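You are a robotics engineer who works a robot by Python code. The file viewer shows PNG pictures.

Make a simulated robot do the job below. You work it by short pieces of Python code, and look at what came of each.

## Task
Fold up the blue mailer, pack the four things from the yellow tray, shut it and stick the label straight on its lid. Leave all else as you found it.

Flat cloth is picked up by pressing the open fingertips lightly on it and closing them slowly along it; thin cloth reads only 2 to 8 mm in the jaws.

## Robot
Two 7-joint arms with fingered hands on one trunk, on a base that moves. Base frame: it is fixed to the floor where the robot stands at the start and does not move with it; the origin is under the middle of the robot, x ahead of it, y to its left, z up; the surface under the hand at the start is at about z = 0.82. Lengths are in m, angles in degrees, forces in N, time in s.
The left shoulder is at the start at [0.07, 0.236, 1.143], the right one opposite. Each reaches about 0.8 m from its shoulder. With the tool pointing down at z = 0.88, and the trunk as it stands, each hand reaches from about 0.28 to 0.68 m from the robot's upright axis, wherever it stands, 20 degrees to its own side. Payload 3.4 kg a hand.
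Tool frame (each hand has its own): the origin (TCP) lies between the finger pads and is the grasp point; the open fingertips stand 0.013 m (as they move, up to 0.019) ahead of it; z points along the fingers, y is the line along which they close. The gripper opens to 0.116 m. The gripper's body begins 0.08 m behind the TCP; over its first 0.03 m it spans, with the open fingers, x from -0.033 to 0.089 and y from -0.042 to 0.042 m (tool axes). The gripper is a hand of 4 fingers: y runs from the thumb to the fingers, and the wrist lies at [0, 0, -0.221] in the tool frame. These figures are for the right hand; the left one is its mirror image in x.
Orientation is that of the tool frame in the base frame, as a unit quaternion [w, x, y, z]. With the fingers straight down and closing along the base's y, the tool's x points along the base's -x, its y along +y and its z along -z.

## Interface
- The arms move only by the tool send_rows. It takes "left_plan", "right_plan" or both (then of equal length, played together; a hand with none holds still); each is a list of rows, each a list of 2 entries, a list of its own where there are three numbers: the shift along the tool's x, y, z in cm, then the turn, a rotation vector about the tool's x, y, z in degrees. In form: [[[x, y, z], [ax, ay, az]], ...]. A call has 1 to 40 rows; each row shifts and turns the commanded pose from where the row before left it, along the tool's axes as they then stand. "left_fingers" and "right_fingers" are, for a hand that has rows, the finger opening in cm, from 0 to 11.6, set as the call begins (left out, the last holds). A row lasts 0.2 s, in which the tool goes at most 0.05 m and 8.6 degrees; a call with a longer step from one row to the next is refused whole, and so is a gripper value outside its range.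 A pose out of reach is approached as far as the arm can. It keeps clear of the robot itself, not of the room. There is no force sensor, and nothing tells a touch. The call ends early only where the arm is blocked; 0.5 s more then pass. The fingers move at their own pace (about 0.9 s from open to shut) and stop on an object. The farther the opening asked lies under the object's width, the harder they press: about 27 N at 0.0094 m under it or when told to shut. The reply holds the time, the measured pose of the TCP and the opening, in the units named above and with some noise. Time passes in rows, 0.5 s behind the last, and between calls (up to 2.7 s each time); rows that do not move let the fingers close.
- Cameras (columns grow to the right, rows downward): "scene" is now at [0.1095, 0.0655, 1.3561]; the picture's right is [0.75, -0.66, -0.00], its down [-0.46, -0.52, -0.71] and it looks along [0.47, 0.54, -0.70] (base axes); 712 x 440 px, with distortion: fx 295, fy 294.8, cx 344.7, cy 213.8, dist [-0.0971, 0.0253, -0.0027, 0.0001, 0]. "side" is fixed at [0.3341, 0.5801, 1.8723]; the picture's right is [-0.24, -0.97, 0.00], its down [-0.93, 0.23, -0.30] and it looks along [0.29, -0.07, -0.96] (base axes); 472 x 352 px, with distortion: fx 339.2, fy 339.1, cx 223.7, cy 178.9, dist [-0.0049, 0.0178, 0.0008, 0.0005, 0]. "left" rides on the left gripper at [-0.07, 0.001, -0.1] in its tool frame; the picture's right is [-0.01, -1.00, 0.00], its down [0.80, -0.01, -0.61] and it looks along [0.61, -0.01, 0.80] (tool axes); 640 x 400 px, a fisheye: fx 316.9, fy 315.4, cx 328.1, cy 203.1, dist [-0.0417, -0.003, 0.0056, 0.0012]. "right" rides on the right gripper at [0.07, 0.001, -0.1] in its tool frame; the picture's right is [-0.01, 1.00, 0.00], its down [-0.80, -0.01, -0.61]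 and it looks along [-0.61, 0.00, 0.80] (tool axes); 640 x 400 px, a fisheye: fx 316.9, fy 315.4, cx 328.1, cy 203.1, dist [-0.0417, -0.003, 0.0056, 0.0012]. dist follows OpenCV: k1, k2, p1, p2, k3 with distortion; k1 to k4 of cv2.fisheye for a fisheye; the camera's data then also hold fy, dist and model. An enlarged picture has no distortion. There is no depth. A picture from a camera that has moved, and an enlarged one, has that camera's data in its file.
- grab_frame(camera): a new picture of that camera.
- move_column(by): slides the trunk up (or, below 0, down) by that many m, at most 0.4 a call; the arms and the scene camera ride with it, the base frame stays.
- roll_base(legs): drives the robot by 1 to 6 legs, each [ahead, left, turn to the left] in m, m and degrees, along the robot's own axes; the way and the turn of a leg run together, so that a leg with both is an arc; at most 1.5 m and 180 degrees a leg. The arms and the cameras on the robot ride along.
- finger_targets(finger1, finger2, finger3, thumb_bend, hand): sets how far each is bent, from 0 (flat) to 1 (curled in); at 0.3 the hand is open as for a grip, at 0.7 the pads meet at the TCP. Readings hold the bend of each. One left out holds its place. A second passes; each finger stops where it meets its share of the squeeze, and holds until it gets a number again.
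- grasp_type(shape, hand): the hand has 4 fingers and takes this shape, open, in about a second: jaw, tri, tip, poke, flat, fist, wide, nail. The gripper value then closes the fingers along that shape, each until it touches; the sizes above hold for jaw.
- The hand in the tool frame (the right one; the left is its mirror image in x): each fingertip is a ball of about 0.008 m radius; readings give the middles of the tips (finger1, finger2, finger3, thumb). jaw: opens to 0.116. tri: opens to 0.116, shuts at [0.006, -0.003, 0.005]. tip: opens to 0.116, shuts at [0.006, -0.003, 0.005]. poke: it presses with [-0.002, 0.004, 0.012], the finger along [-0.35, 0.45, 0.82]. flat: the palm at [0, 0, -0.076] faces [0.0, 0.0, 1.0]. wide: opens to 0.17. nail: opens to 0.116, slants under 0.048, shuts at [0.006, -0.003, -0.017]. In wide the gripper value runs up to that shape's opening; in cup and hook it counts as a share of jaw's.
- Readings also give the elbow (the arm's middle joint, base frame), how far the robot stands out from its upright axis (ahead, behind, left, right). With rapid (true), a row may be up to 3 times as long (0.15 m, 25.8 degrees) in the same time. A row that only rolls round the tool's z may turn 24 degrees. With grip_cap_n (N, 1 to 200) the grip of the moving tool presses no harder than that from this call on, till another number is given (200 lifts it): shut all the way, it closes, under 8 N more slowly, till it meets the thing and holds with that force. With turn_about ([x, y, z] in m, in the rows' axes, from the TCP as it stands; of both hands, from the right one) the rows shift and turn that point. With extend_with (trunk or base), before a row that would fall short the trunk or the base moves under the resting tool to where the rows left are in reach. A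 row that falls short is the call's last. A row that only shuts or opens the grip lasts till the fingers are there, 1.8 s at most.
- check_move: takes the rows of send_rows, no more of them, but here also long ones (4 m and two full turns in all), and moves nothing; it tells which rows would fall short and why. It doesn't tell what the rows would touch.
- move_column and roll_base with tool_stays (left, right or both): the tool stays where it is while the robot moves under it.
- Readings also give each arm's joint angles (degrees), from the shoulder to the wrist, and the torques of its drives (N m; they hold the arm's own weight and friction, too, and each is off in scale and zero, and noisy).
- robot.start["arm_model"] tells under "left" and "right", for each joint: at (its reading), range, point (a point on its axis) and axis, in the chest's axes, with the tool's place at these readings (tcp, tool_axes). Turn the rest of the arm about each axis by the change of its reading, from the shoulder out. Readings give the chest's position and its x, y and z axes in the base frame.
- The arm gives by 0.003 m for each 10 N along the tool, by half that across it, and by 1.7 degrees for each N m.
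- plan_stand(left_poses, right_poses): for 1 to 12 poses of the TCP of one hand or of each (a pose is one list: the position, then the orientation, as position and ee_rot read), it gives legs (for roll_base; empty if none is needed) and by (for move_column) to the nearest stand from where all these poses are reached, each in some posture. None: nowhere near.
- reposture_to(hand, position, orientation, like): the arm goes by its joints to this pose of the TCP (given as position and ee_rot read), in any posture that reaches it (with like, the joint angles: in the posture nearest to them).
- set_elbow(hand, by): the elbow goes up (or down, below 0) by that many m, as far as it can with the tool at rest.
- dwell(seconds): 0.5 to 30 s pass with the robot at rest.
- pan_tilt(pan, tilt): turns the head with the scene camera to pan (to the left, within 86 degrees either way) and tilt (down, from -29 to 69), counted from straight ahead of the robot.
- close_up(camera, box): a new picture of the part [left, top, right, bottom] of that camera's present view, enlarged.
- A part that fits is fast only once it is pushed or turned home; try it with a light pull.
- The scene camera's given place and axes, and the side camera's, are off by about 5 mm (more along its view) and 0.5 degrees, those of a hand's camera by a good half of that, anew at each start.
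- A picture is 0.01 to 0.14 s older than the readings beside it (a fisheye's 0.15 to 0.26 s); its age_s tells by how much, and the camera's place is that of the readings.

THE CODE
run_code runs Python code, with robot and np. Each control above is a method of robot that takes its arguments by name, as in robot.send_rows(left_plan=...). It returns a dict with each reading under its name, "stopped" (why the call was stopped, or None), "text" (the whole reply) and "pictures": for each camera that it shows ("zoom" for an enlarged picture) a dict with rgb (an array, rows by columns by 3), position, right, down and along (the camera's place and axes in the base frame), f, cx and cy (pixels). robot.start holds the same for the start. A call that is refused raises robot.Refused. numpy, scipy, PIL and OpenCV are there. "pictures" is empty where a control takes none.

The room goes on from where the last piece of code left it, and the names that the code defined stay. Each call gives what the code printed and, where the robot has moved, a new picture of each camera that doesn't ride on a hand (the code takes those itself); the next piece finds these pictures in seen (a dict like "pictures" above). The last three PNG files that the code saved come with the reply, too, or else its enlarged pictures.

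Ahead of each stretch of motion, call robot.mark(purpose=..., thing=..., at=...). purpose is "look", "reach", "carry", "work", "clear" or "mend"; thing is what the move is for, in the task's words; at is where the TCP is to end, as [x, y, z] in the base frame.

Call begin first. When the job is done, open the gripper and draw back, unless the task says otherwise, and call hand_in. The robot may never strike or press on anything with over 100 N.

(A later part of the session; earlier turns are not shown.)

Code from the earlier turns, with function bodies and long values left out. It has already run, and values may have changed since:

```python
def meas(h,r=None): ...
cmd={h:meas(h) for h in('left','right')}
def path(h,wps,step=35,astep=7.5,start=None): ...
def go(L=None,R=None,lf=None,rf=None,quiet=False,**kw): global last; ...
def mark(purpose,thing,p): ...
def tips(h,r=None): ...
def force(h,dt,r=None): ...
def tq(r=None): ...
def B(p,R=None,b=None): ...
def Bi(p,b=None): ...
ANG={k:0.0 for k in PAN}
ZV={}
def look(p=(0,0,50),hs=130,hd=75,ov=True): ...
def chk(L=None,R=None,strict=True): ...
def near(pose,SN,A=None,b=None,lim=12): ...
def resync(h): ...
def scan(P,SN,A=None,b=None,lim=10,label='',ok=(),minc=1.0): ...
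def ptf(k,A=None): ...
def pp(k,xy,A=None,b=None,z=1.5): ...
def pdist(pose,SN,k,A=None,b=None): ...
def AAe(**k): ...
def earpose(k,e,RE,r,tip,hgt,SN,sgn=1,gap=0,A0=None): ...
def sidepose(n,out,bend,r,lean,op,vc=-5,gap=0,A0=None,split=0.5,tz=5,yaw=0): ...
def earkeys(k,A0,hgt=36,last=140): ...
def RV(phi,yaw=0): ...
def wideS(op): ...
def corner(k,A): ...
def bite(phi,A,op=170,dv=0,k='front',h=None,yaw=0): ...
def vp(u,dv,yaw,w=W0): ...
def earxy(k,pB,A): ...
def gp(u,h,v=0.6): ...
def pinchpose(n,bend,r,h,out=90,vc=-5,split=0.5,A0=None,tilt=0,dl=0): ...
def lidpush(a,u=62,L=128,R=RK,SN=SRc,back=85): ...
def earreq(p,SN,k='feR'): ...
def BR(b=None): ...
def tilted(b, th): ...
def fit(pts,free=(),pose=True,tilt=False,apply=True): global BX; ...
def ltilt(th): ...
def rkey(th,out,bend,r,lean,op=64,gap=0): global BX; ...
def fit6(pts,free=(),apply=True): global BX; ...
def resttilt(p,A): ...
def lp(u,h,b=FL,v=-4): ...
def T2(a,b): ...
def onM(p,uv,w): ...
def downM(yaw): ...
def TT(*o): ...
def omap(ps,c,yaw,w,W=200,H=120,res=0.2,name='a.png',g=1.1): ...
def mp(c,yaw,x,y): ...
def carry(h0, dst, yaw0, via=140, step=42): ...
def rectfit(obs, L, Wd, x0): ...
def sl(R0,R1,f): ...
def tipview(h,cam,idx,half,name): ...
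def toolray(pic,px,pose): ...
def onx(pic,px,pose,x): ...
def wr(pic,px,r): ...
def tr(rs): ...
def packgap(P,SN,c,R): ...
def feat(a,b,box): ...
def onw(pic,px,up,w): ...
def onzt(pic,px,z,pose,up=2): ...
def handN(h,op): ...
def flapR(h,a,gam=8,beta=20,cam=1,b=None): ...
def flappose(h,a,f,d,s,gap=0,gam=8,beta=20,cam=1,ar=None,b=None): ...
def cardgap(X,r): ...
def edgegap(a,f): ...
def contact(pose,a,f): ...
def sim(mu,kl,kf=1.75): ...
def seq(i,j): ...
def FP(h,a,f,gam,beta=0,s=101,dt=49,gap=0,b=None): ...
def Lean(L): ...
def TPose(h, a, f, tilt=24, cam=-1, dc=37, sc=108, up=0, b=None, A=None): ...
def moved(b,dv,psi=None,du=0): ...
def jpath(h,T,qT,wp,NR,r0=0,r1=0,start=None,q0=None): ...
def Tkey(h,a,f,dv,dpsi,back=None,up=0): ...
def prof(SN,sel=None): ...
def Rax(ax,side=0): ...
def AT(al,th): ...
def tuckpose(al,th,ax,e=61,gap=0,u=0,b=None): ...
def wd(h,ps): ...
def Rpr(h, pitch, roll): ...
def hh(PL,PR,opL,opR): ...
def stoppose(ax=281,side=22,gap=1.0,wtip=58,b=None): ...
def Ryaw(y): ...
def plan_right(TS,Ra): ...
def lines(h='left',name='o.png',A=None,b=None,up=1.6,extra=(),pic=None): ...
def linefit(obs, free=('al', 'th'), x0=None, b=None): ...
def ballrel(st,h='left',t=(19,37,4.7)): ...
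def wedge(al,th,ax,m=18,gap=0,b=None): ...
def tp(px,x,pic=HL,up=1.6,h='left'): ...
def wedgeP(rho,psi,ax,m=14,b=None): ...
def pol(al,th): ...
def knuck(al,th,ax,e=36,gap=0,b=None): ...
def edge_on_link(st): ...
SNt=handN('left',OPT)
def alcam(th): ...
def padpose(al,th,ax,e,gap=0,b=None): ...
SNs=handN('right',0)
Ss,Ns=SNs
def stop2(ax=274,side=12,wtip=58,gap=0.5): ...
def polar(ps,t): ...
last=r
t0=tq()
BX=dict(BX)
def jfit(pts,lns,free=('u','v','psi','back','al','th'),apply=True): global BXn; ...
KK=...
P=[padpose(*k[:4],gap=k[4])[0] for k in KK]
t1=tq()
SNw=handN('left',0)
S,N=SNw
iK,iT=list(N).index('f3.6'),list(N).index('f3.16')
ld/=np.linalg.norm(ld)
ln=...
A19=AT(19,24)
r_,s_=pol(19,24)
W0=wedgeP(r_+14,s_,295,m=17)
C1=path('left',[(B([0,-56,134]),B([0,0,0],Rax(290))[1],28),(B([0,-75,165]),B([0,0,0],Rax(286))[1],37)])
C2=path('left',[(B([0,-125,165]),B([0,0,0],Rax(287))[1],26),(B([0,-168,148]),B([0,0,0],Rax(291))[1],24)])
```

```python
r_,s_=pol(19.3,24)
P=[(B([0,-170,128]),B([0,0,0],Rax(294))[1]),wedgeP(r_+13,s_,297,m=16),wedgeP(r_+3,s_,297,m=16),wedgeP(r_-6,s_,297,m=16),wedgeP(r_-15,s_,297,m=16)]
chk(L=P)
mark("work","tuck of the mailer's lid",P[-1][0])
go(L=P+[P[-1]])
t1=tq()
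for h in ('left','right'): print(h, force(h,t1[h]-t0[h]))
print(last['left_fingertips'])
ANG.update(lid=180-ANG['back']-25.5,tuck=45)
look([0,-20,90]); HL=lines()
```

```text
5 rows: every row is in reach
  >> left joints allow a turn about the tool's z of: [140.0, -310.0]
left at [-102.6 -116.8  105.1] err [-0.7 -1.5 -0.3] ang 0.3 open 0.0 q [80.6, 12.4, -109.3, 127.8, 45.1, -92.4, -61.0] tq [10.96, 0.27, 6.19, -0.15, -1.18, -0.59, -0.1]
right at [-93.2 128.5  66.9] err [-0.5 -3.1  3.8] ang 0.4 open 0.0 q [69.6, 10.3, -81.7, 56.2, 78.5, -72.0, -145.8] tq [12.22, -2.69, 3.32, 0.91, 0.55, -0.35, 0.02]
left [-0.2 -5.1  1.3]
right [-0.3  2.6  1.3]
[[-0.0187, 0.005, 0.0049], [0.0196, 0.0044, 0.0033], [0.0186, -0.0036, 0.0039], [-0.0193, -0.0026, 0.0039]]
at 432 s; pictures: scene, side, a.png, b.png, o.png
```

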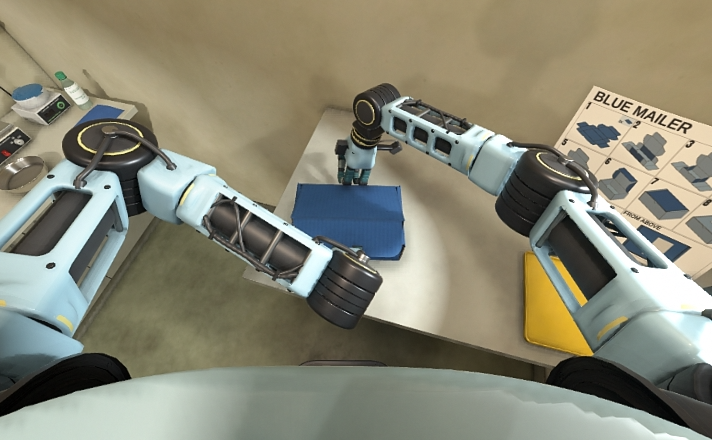

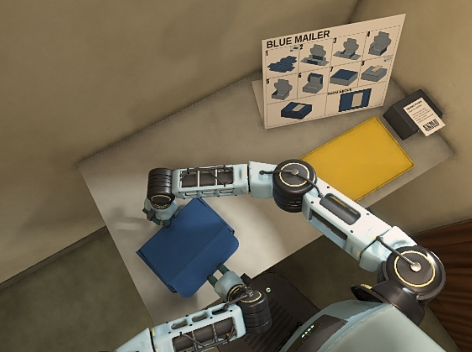

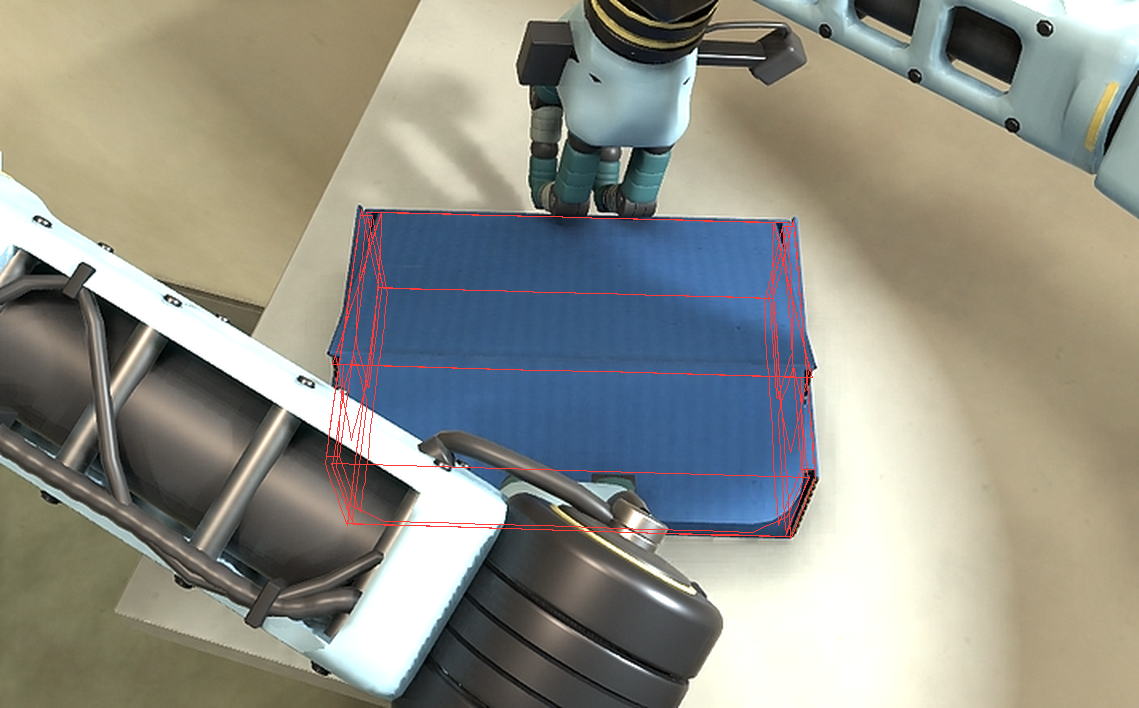

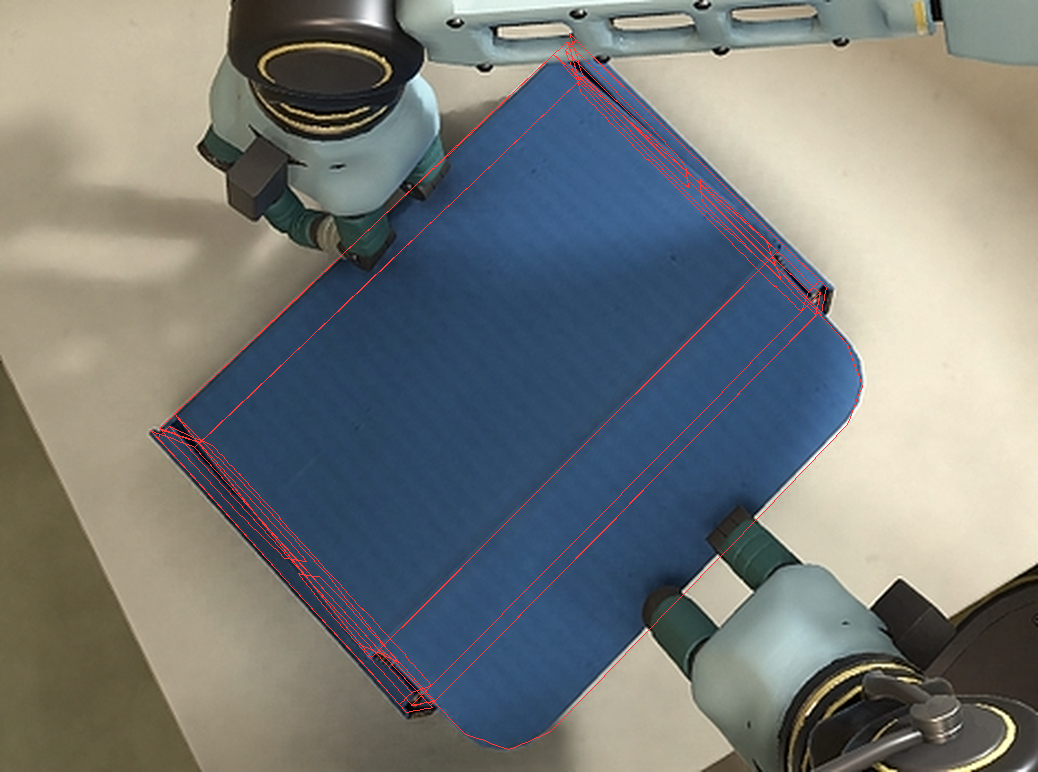

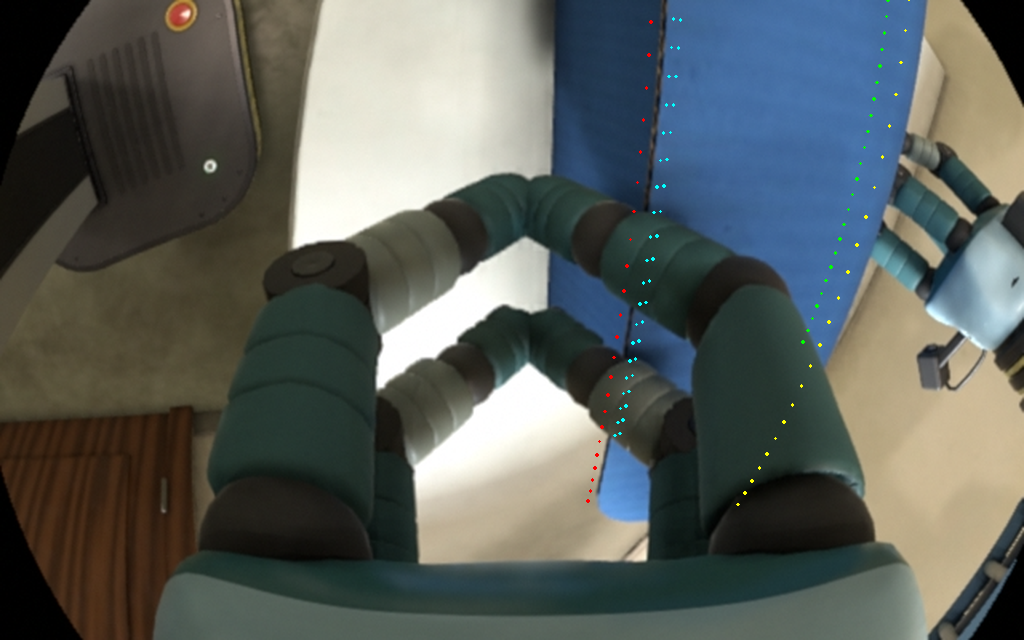

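```python
sc,sd=ZV['scene'],ZV['side']
st=linefit([(HL,1.6,'tuck',368.7,0,(660,100)),(HL,1.6,'tuck',368.7,0,(602,490)),(HL,1.6,'lid',300,0,(912,100)),(sc,1.6,'lid',300,0,(815,367)),(sc,1.6,'lid',300,0,(329,354)),(sc,1.6,'tuck',368.7,0,(720,523)),(sd,2.2,'tuck',368.7,0,(800,466)),(sd,2.2,'lid',300,0,(779,249))])
edge_on_link(st)
```

```text
{'al': 27.1, 'th': 48.2, 'dv': 0.0} res [ 1.3 -2.2 -2.3 -0.1  0.1 -1.  -0.2  7.1]
m 18.4 off axis 6.8 rho,psi [202.1  12.7]
at 432 s; pictures: none, as the robot has not moved
```

```python
P=[]
for al,th,ax in [(31,62,297),(33.5,75,296),(35.5,87,292),(37,95,286),(37.5,99,280)]:
    r_,s_=pol(al,th); P.append(wedgeP(r_-3.5,s_,ax,m=18.4))
KN=[(37,102,273),(36,105,267),(34,109,263)]
P+=[knuck(al,th,ax,e=40,gap=-4)[0] for al,th,ax in KN]
AA_=[(31,62),(33.5,75),(35.5,87),(37,95),(37.5,99)]+[k[:2] for k in KN]
for x,a in zip(P,AA_): print(np.round(Bi(x[0]),1)[1:],near(x,SNw,AT(*a),lim=20))
chk(L=P)
go(L=P+[P[-1]])
t1=tq()
for h in ('left','right'): print(h, force(h,t1[h]-t0[h]))
print(last['left_fingertips'])
ANG.update(lid=180-ANG['back']-34,tuck=109)
look([0,-20,90]); HL=lines()
```

```text
[-129.8  102.9] {'tuck': (-3.7, 'f3.12')}
[-119.4   98.5] {'tuck': (-3.7, 'f3.12')}
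[-109.    95.9] {'front': (16.6, 'th.nail'), 'tuck': (-3.6, 'f3.12')}
[-101.7   96.9] {'front': (11.2, 'f3.nail'), 'tuck': (-3.5, 'th.12')}
[-98.4  98.3] {'front': (9.8, 'f3.nail'), 'tuck': (-4.9, 'th.6')}
[-102.8   99.4] {'front': (14.9, 'f3.nail'), 'tuck': (-4.0, 'f3.6')}
[-105.3   99.6] {'front': (18.5, 'f3.16'), 'lid': (16.5, 'f3.3'), 'tuck': (-4.0, 'f3.6')}
[-106.5   96.1] {'front': (16.6, 'th.15'), 'lid': (10.8, 'f3.2'), 'tuck': (-4.0, 'f3.6')}
8 rows: every row is in reach
  >> left joints allow a turn about the tool's z of: [70.0, -270.0]
left at [-100.8  -83.    97.1] err [-0.1 -1.1  1. ] ang 0.8 open 0.0 q [77.6, 17.1, -96.4, 102.3, 82.6, -83.2, -96.2] tq [11.71, 0.31, 6.87, -0.59, -0.98, 0.27, -0.04]
right at [-93.3 128.6  67.2] err [-0.6 -2.9  4.1] ang 0.3 open 0.0 q [69.7, 10.3, -81.7, 56.1, 78.5, -72.1, -145.9] tq [11.57, -2.12, 3.37, 1.06, 0.85, -0.3, 0.01]
left [-1.2 -3.6  3.7]
right [0.5 3.2 1.7]
[[-0.0187, 0.005, 0.0049], [0.0196, 0.0044, 0.0033], [0.0186, -0.0036, 0.0039], [-0.0193, -0.0026, 0.0039]]
at 434 s; pictures: scene, side, a.png, b.png, o.png
```

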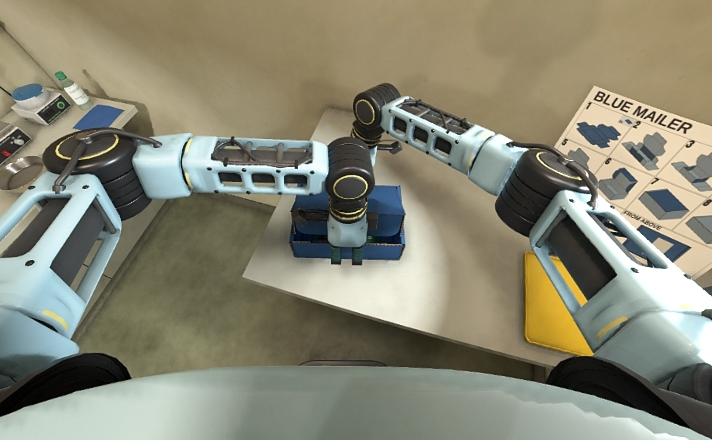

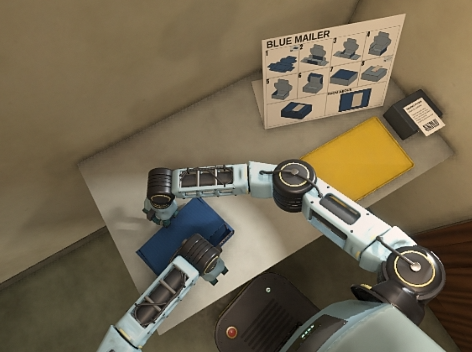

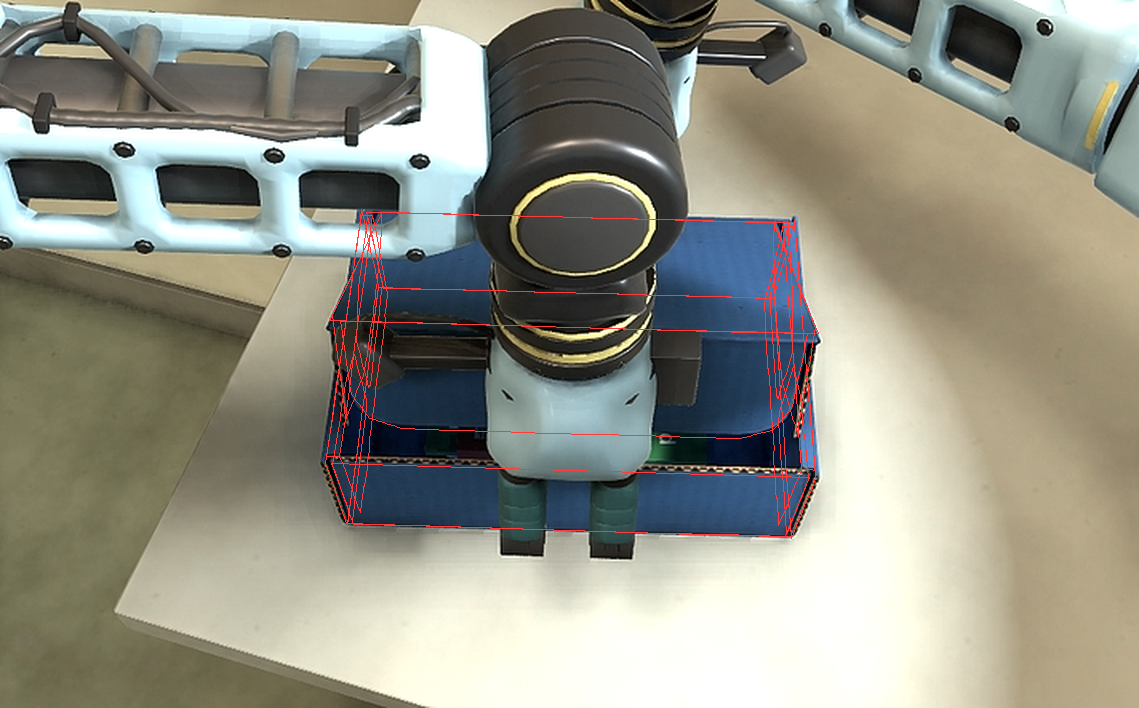

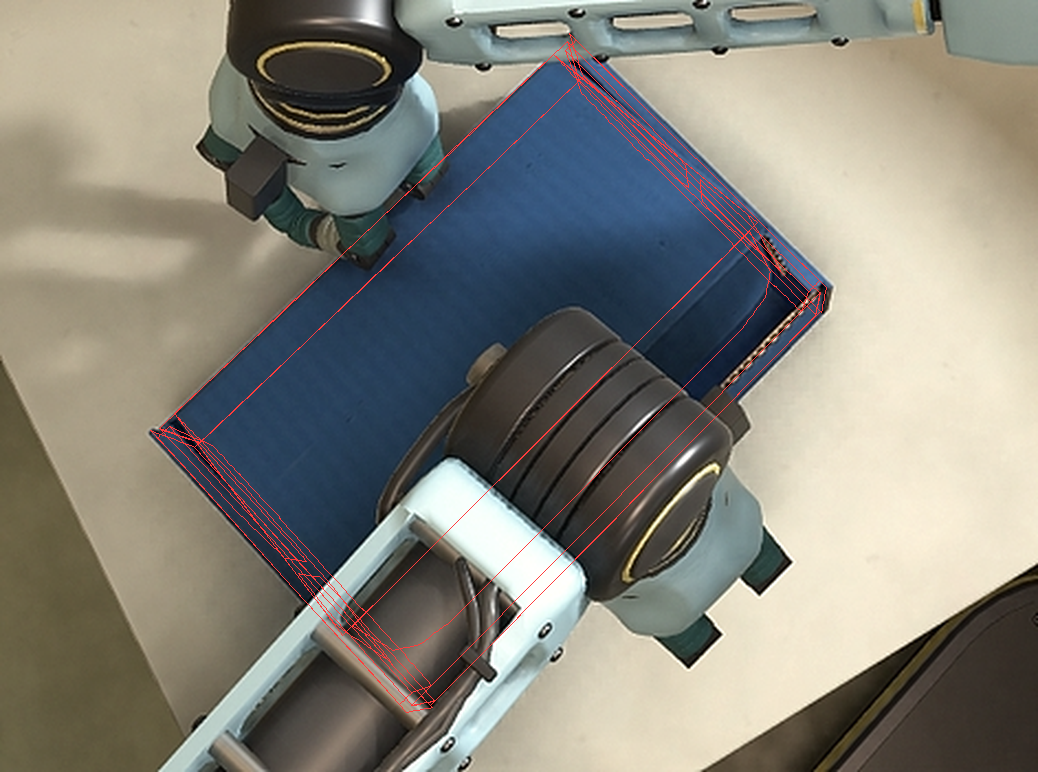

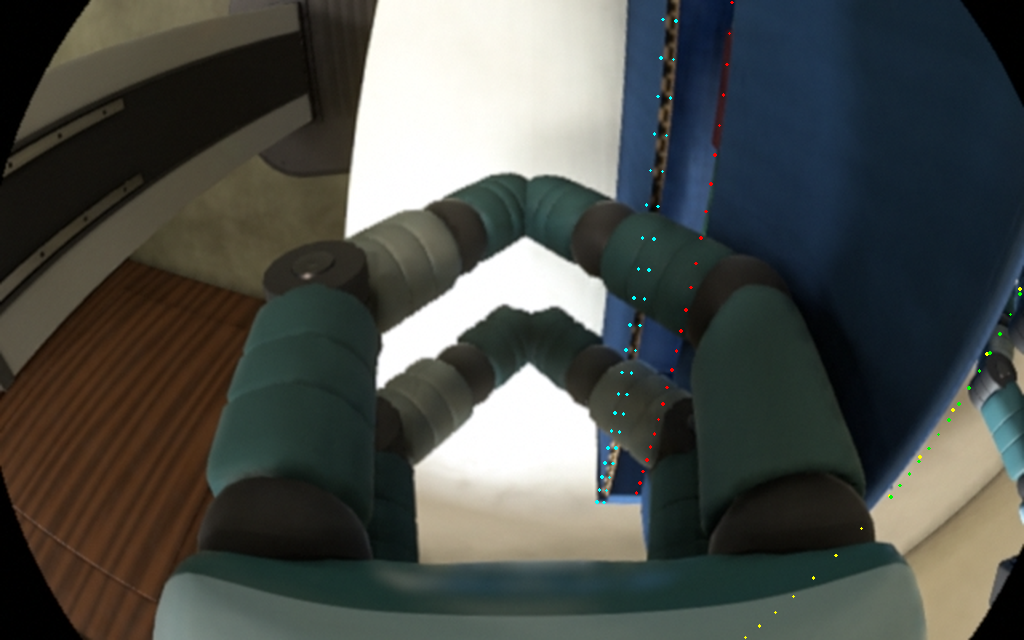

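```python
sc,sd=ZV['scene'],ZV['side']
st=linefit([(HL,1.6,'tuck',368.7,0,(722,110)),(HL,1.6,'tuck',368.7,0,(641,510)),(sc,1.6,'lid',300,0,(819,340)),(sc,1.6,'lid',300,0,(328,327)),(sc,1.6,'tuck',368.7,0,(720,434)),(sd,2.2,'lid',300,0,(764,235))])
A1=AT(st['al'],st['th']); print(np.round(Bi(pp('tuck',(0,368.7),A1,None,0)),1),near(meas('left'),SNw,A1,lim=25))
ballrel(st,t=(19,S[iK,1],S[iK,2]))
base=knuck(st['al'],st['th'],263,e=40)[0]; off=cmd['left'][0]-base[0]; print(np.round(BR().T@off,1))
P=[]
for al,th,ax in [(29.5,st['th']-0.5,261.5),(26.5,st['th']-1,260),(24,st['th']-2,259),(22.5,st['th']-3,258.5)]:
    ps,A=knuck(al,th,ax,e=40); ps=(ps[0]+off,ps[1]); P.append(ps)
    print(np.round(Bi(ps[0]),1)[1:],'tip',np.round(Bi(pp('tuck',(0,368.7),A,None,0)),1)[1:],near(ps,SNw,A,lim=20))
```

```text
{'al': 31.9, 'th': 112.1, 'dv': 0.0} res [ 5.8 -5.9 -2.1 -1.8 -6.3  6.3]
[ -0.  -64.3  88. ] {'front': (17.9, 'th.15'), 'lid': (8.8, 'th.3'), 'tuck': (-1.1, 'th.6')}
ball e 33.0 height 9.3 ball [ 19.1 -67.3 124.7] tip [ -0.  -64.3  88. ] crease [ -0.  -52.5 155.7]
[-0.   3.5  5.3]
[-109.2   91.2] tip [-65.2  82.1] {'front': (14.5, 'f3.13'), 'lid': (6.0, 'f3.2'), 'tuck': (-2.7, 'f3.6')}
[-111.8   84.7] tip [-65.9  74.8] {'front': (10.7, 'th.12'), 'lid': (3.4, 'f3.2'), 'tuck': (-3.0, 'th.6')}
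[-114.    79.2] tip [-66.9  68.8] {'front': (7.5, 'th.11'), 'lid': (1.8, 'f3.2'), 'tuck': (-3.1, 'f3.6')}
[-115.4   75.8] tip [-67.8  65.1] {'front': (5.5, 'f3.10'), 'lid': (1.2, 'f3.2'), 'tuck': (-3.2, 'f3.6')}
at 434 s; pictures: none, as the robot has not moved
```

```python
P=[]
for al,th,ax in [(29.5,st['th']-0.5,262),(26.5,st['th']-1,261),(24,st['th']-2,260.5),(22.5,st['th']-3,260)]:
    ps,A=knuck(al,th,ax,e=40); P.append((ps[0]+off,ps[1]))
go(L=P+[P[-1]])
t1=tq()
for h in ('left','right'): print(h, force(h,t1[h]-t0[h]))
ANG.update(lid=180-ANG['back']-22.5,tuck=109)
look([0,-20,90]); HL=lines()
```

```text
>> left joints allow a turn about the tool's z of: [70.0, -280.0]
left at [-101.4  -89.9   73.9] err [-0.4  0.2 -0.8] ang 0.4 open 0.0 q [74.8, 16.5, -97.4, 99.5, 82.9, -82.2, -97.7] tq [11.61, -0.54, 6.78, 0.22, -0.57, 0.13, -0.06]
right at [-93.3 128.6  67.2] err [-0.6 -2.9  4.1] ang 0.3 open 0.0 q [69.7, 10.4, -81.7, 56.3, 78.5, -72.1, -145.8] tq [11.89, -1.8, 3.42, 1.04, 0.58, -0.27, 0.06]
left [-0.7 -1.6  2.5]
right [-0.2  2.4  1.6]
at 435 s; pictures: scene, side, a.png, b.png, o.png
```

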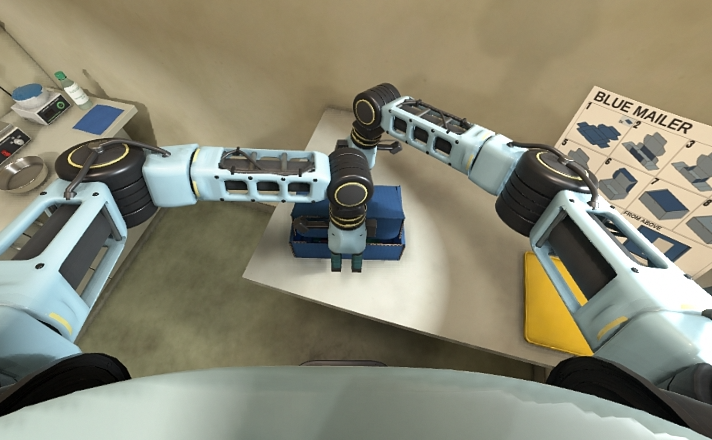

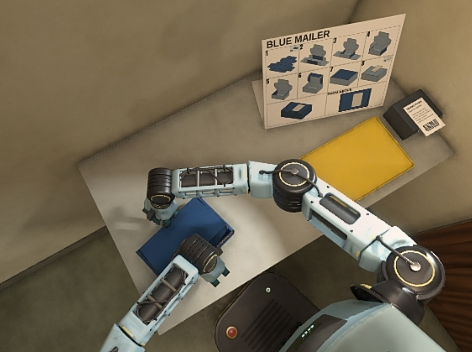

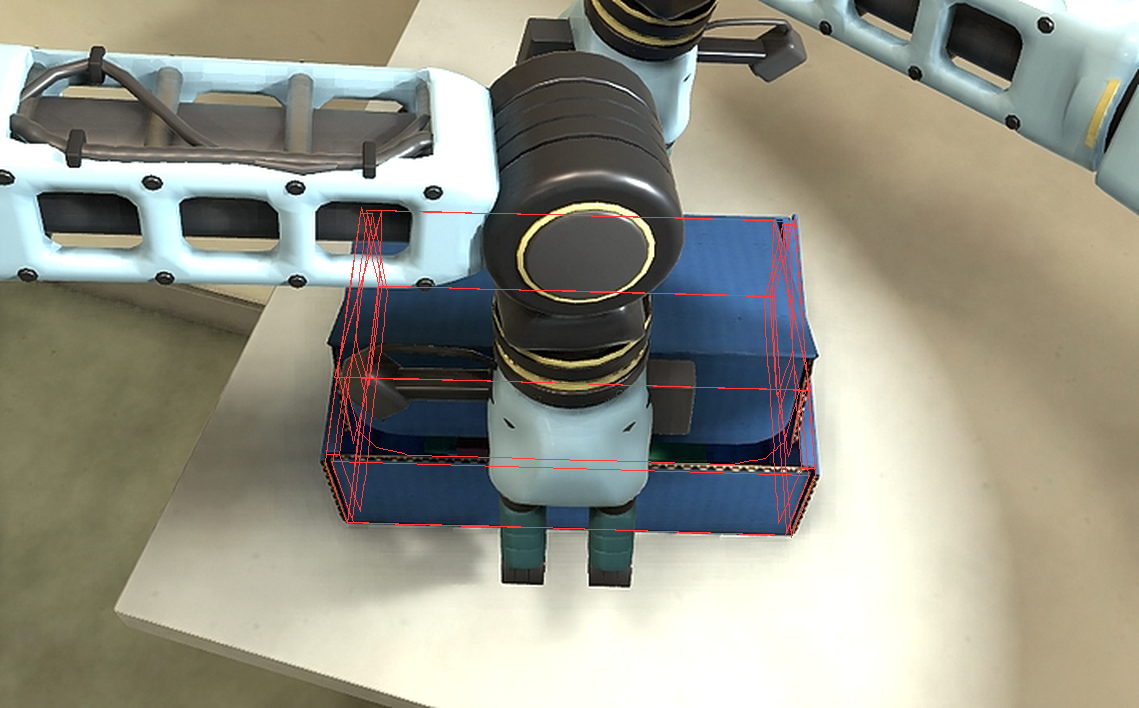

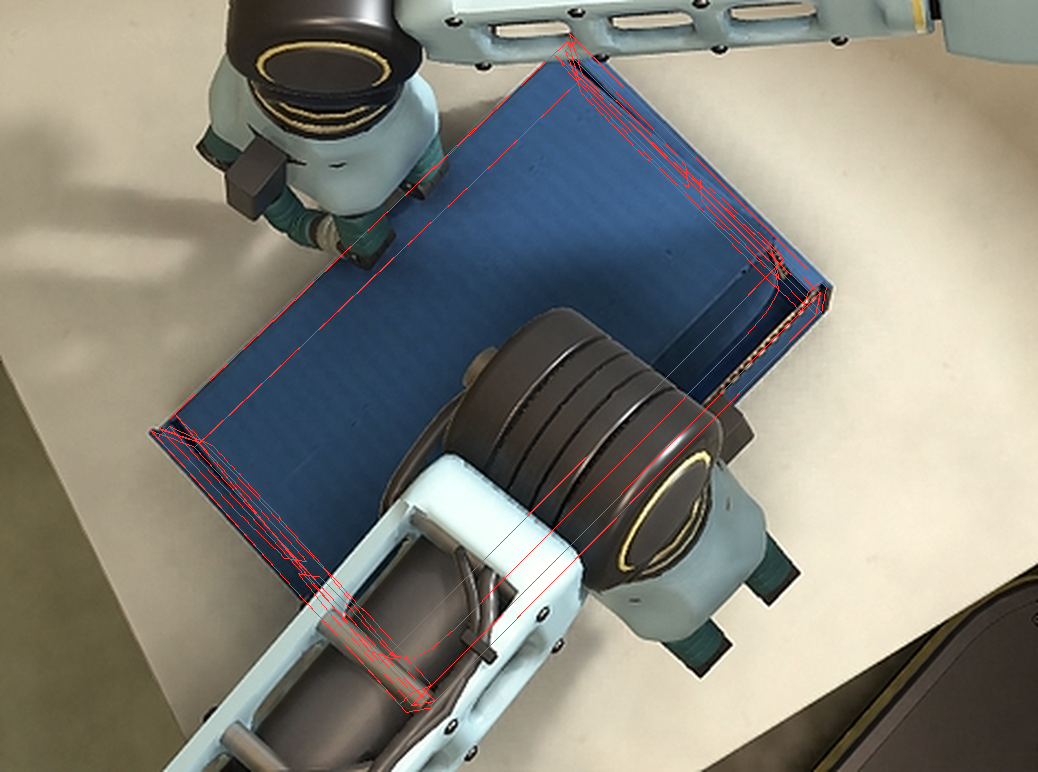

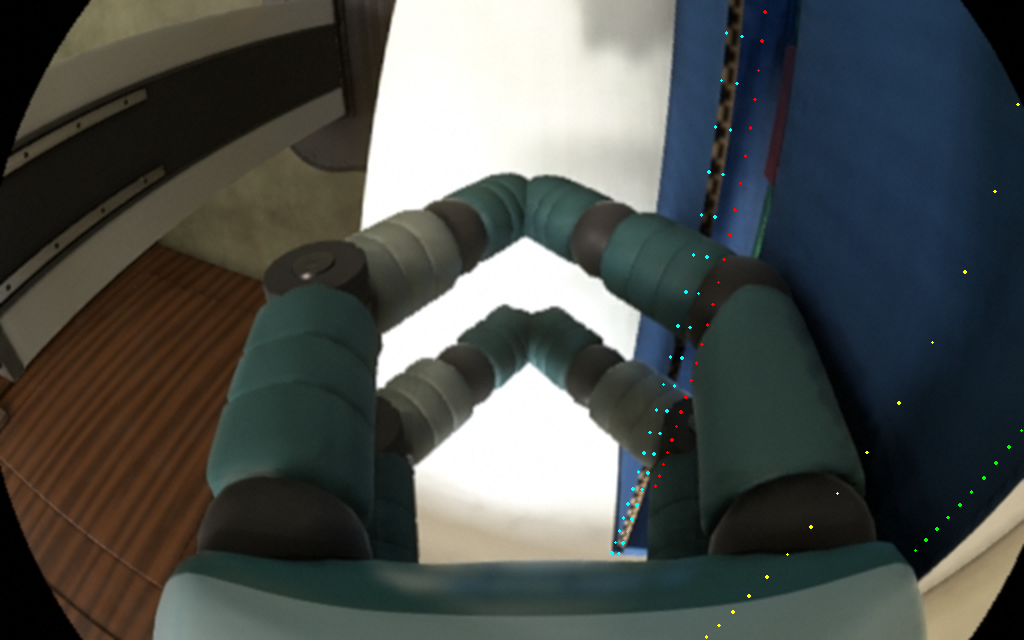

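```python
sc,sd=ZV['scene'],ZV['side']
st=linefit([(HL,1.6,'tuck',368.7,0,(788,110)),(sc,1.6,'lid',300,0,(817,356)),(sc,1.6,'lid',300,0,(329,343)),(sc,1.6,'tuck',368.7,0,(720,444)),(sd,2.2,'lid',300,0,(773,243))],x0={'al':28,'th':110})
A1=AT(st['al'],st['th']); ANG.update(lid=A1['lid'],tuck=st['th'])
print(near(meas('left'),SNw,A1,lim=25)); ballrel(st,t=(19,S[iK,1],S[iK,2]))
pm,Rm=meas('right'); print(np.round(Bi(pm),1),near((pm,Rm),SNs,A1,lim=15),np.round([Bi(t) for t in tips('right')],1))
bias=BR()@np.array([0,-2.3,2.8])
Rend=B([0,0,0],Ryaw(14)@Rax(262,10))[1]
def gapR(ps,A):
    nr=near(ps,SNs,A,lim=80); k=min(('back','lid'),key=lambda k:nr.get(k,(99,))[0]); return nr[k]
def onlid(v,R,g,A):
    w=140.
    for i in range(60):
        ps=(B([Bi(pm)[0],v,w]),R); d=gapR(ps,A)[0]-g
        if abs(d)<0.1: break
        w-=d*0.9
    return ps
PR=[]
for v,f,g in [(100,0.0,-4.8),(92,0.1,-4.6),(84,0.25,-4.3),(76,0.4,-4),(66,0.6,-3.6),(54,0.8,-3.5),(42,1,-3.5)]:
    ps=onlid(v,sl(cmd['right'][1],Rend,f),g,A1); PR.append((ps[0]-bias,ps[1]))
    print(v,np.round(Bi(ps[0]),1),gapR(ps,A1),hh([cmd['left']],[ps],0,0),round(wd('right',ps)))
chk(R=PR)
```

```text
{'al': 28.6, 'th': 111.8, 'dv': 0.0} res [ 1.4 -1.7 -1.4 -3.7  4.6]
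{'front': (4.4, 'th.10'), 'lid': (4.7, 'palm'), 'tuck': (-0.3, 'f3.6')}
ball e 50.6 height 9.7 ball [ 18.4 -72.5  99.1] tip [  0. -65.  80.] crease [  0.  -56.9 148.2]
[ -0.  104.1  67.2] {'back': (-3.8, 'f2.12'), 'lid': (-4.1, 'f1.9')} [[ 19.  101.8  57.9]
 [-17.7  95.2  67.3]
 [-20.  104.5  67.9]
 [ 16.2 110.8  60. ]]
100 [ -0.  100.   70.4] (-4.8, 'f1.10') [65] 535
92 [-0.  92.  79.2] (-4.6, 'f2.15') [61] 530
84 [-0.  84.  87.4] (-4.2, 'f1.16') [60] 528
76 [-0.  76.  93.2] (-4.0, 'f1.16') [59] 527
66 [-0.  66.  98.7] (-3.6, 'f1.16') [57] 526
54 [ -0.   54.  104.9] (-3.5, 'f1.16') [55] 524
42 [ -0.   42.  110.9] (-3.5, 'f1.16') [52] 521
7 rows: every row is in reach
at 435 s; pictures: scene, side
```

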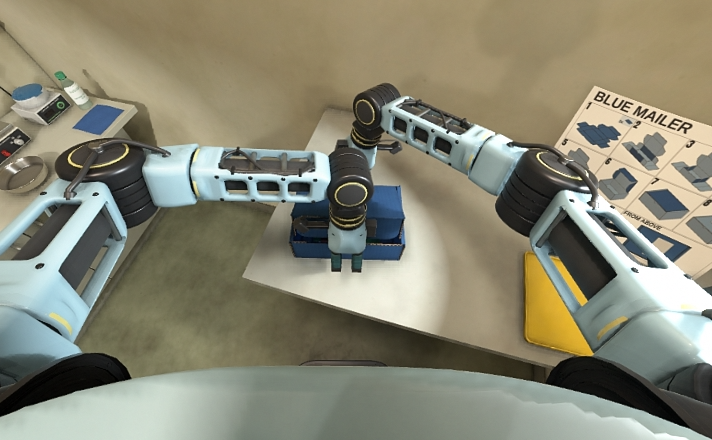

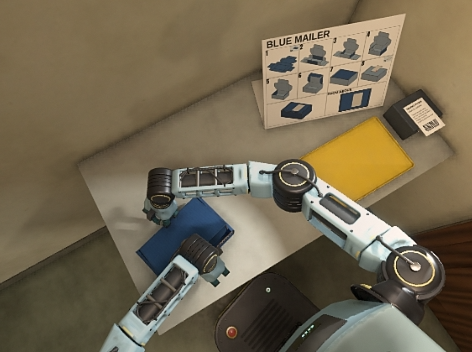

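```python
Sr=Ss.copy()
for i,nm in enumerate(Ns):
    if nm[:2] in('f1','f2','f3','th'):
        k=nm.split('.')[1]; fr=1.0 if k=='nail' else int(k)/16
        Sr[i,1]-=np.sign(Sr[i,1])*(2.0 if nm[:2] in('f1','f2') else 4.0)*fr
def gapC(ps,A):
    X=np.array([Bi(x) for x in ps[0]+Sr[:,:3]@ps[1].T])[:,1:]
    c1=Bi(pp('lid',(0,151.2),A,None,0))[1:]; n1=c1-Bi(pp('lid',(0,151.2),A,None,3))[1:]; n1/=3
    c2=Bi(pp('back',(0,151.2),A,None,0))[1:]; n2=c2-Bi(pp('back',(0,151.2),A,None,3))[1:]; n2/=3
    c=np.linalg.solve(np.array([n1,n2]),[n1@c1,n2@c2])
    d1=(X-c)@n1; d2=(X-c)@n2
    ang=np.arctan2((X-c)[:,1],(X-c)[:,0])
    d=np.where((ang>np.arctan2(n2[1],n2[0]))&(ang<np.arctan2(n1[1],n1[0])),np.linalg.norm(X-c,axis=1),np.maximum(d1,d2))-Sr[:,3]
    i=int(np.argmin(d)); return round(float(d[i]),1),Ns[i]
print(gapC((pm,Rm),A1))
def onlid(v,R,g,A):
    w=140.
    for i in range(80):
        ps=(B([Bi(pm)[0],v,w]),R); d=gapC(ps,A)[0]-g
        if abs(d)<0.15: break
        w-=d*0.9
    return ps
PR=[]
for v,f,g in [(98,0.0,-3.6),(91,0.1,-3.4),(84,0.25,-3.2),(76,0.4,-3.2),(66,0.6,-3.2),(54,0.8,-3.4),(42,1,-4)]:
    ps=onlid(v,sl(cmd['right'][1],Rend,f),g,A1); PR.append((ps[0]-bias,ps[1]))
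    print(v,np.round(Bi(ps[0]),1),gapC(ps,A1))
```

```text
(-3.5, 'f1.9')
98 [-0.  98.  73.5] (-3.5, 'f1.11')
91 [-0.  91.  80.3] (-3.3, 'f1.13')
84 [-0.  84.  90.5] (-3.2, 'f2.nail')
76 [-0.  76.  98.1] (-3.1, 'f1.nail')
66 [ -0.   66.  103.3] (-3.2, 'f1.nail')
54 [ -0.   54.  109.4] (-3.3, 'f1.nail')
42 [ -0.  42. 115.] (-4.0, 'f1.nail')
at 435 s; pictures: none, as the robot has not moved
```

```python
PR=[]
for v,f,g in [(98,0.0,-3.7),(91,0.1,-3.9),(84,0.25,-4.2),(76,0.4,-4.3),(66,0.6,-4.3),(54,0.8,-4.6),(42,1,-5.5),(32,1,-7)]:
    ps=onlid(v,sl(cmd['right'][1],Rend,f),g,A1); PR.append((ps[0]-bias,ps[1]))
print(hh([cmd['left']]*8,PR,0,0)); chk(R=PR)
mark("work","lid of the mailer",PR[-1][0])
go(R=PR+[PR[-1]])
t1=tq()
for h in ('left','right'): print(h, force(h,t1[h]-t0[h]))
ANG.update(lid=180-ANG['back']-25)
look([0,-20,90]); HL=lines()
```

```text
[65, 63, 62, 61, 60, 57, 54, 43]
8 rows: every row is in reach
  >> right joints allow a turn about the tool's z of: [310.0, -30.0]
left at [-101.2  -90.2   73.9] err [-0.2 -0.  -0.8] ang 0.3 open 0.0 q [74.5, 16.4, -97.7, 99.1, 82.8, -81.9, -97.9] tq [12.43, -1.13, 7.6, 0.13, -0.63, 0.05, -0.04]
right at [-97.6  57.7 117.7] err [-1.9 -1.2  3.4] ang 0.9 open 0.0 q [73.3, 13.8, -81.3, 70.0, 85.2, -87.5, -138.5] tq [8.68, -2.74, 2.94, 1.21, 1.39, -0.89, 0.12]
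left [-0.4 -2.2  0. ]
right [-0.6  7.3  3.2]
at 437 s; pictures: scene, side, a.png, b.png, o.png
```

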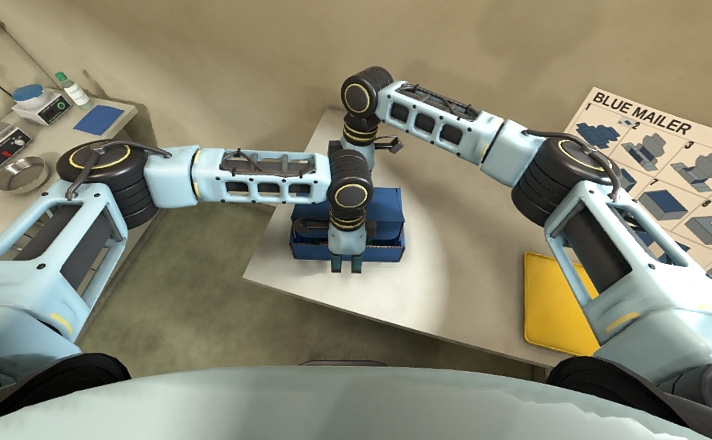

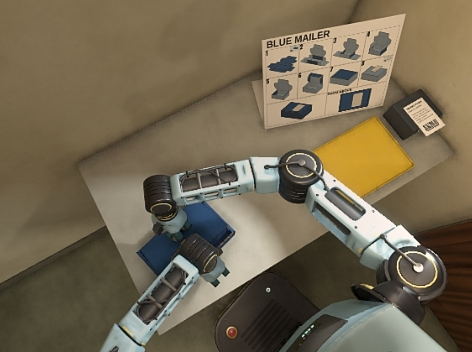

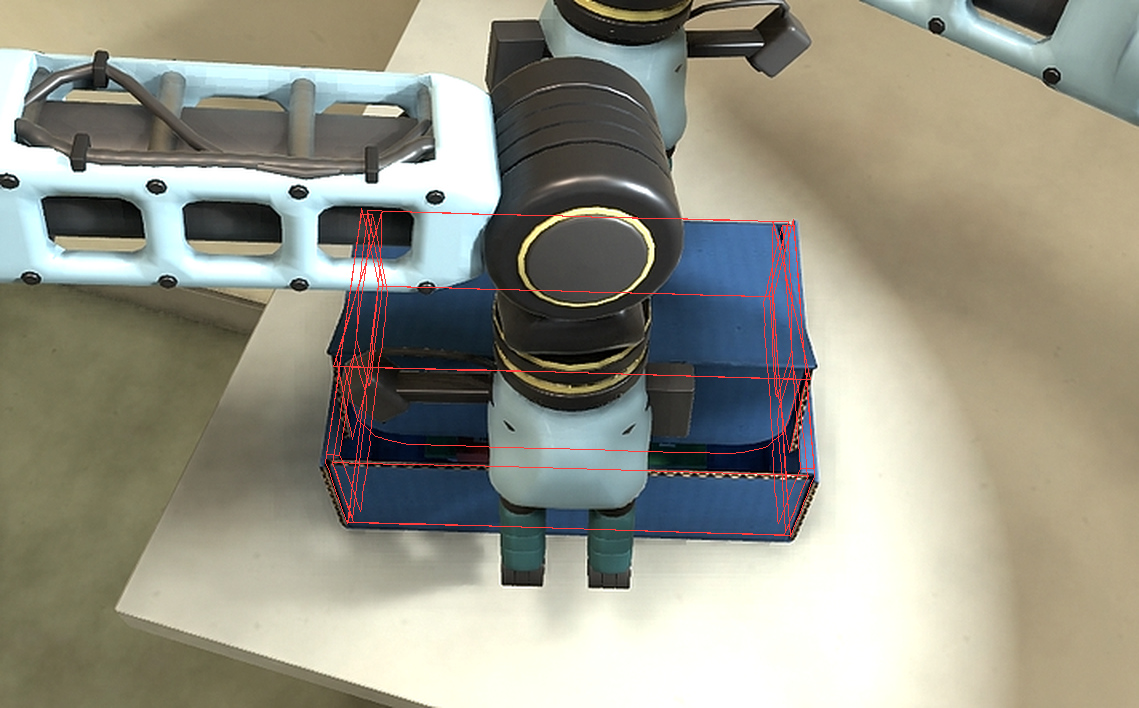

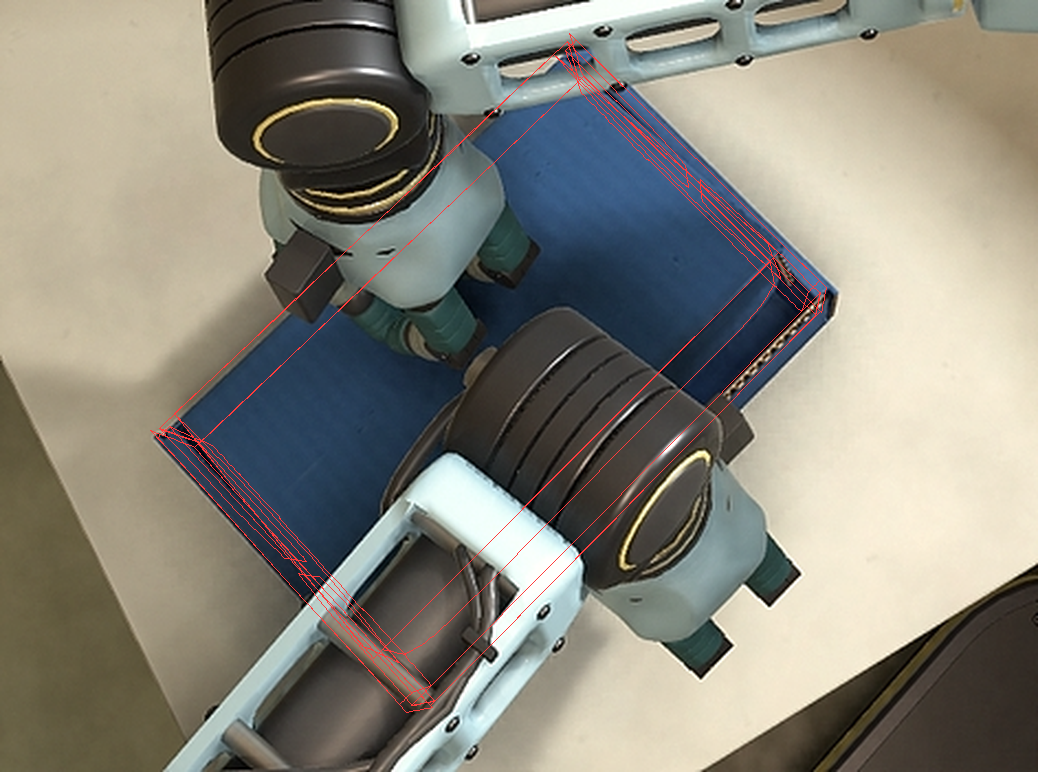

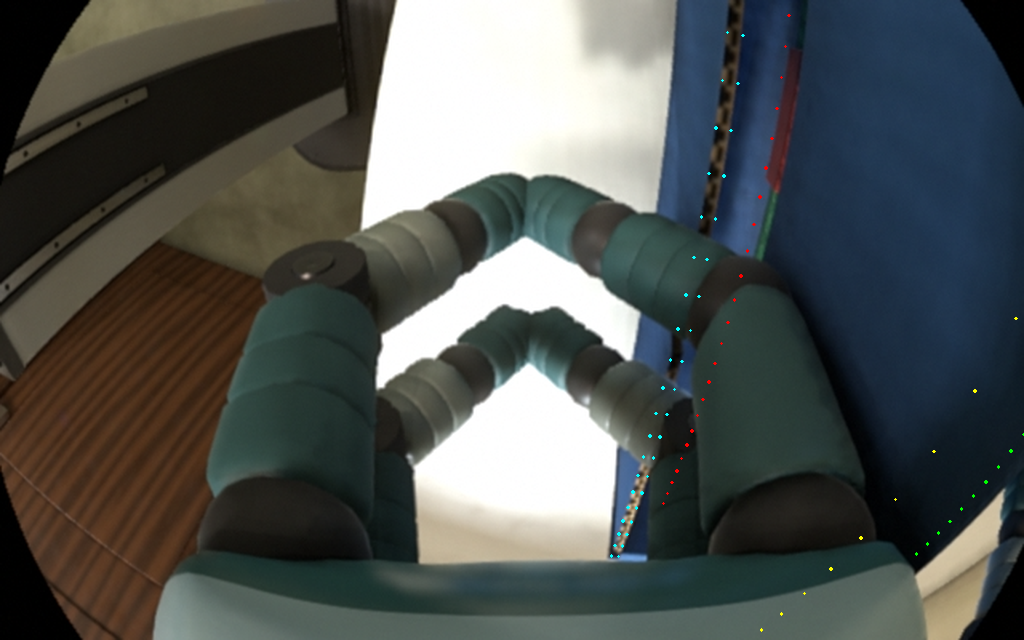

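```python
pr,Rr=cmd['right']; d=BR()@np.array([0,-0.35,-0.94])
go(R=[(pr+d*3.5,Rr),(pr+d*7,Rr),(pr+d*7,Rr)])
t1=tq()
for h in ('left','right'): print(h, force(h,t1[h]-t0[h]))
BX['c']=BX['c']+np.array([0,-2,0])
ANG.update(lid=180-ANG['back']-23.5)
look([0,-20,90]); HL=lines()
```

```text
>> right joints allow a turn about the tool's z of: [310.0, -30.0]
left at [-101.4  -91.9   72.7] err [-0.4 -1.8 -2. ] ang 0.3 open 0.0 q [74.4, 16.3, -97.8, 99.1, 82.7, -81.9, -97.9] tq [13.64, -0.67, 8.33, -0.04, -0.91, 0.27, -0.03]
right at [-97.8  55.4 115.4] err [-1.9 -1.   7.6] ang 0.9 open 0.0 q [73.0, 13.6, -81.5, 69.8, 84.9, -87.5, -138.5] tq [5.45, -3.14, 0.44, 0.5, 0.94, -0.34, 0.03]
left [-1.2 -3.8 -1.3]
right [ 1.5  5.7 12.6]
at 438 s; pictures: scene, side, a.png, b.png, o.png
```

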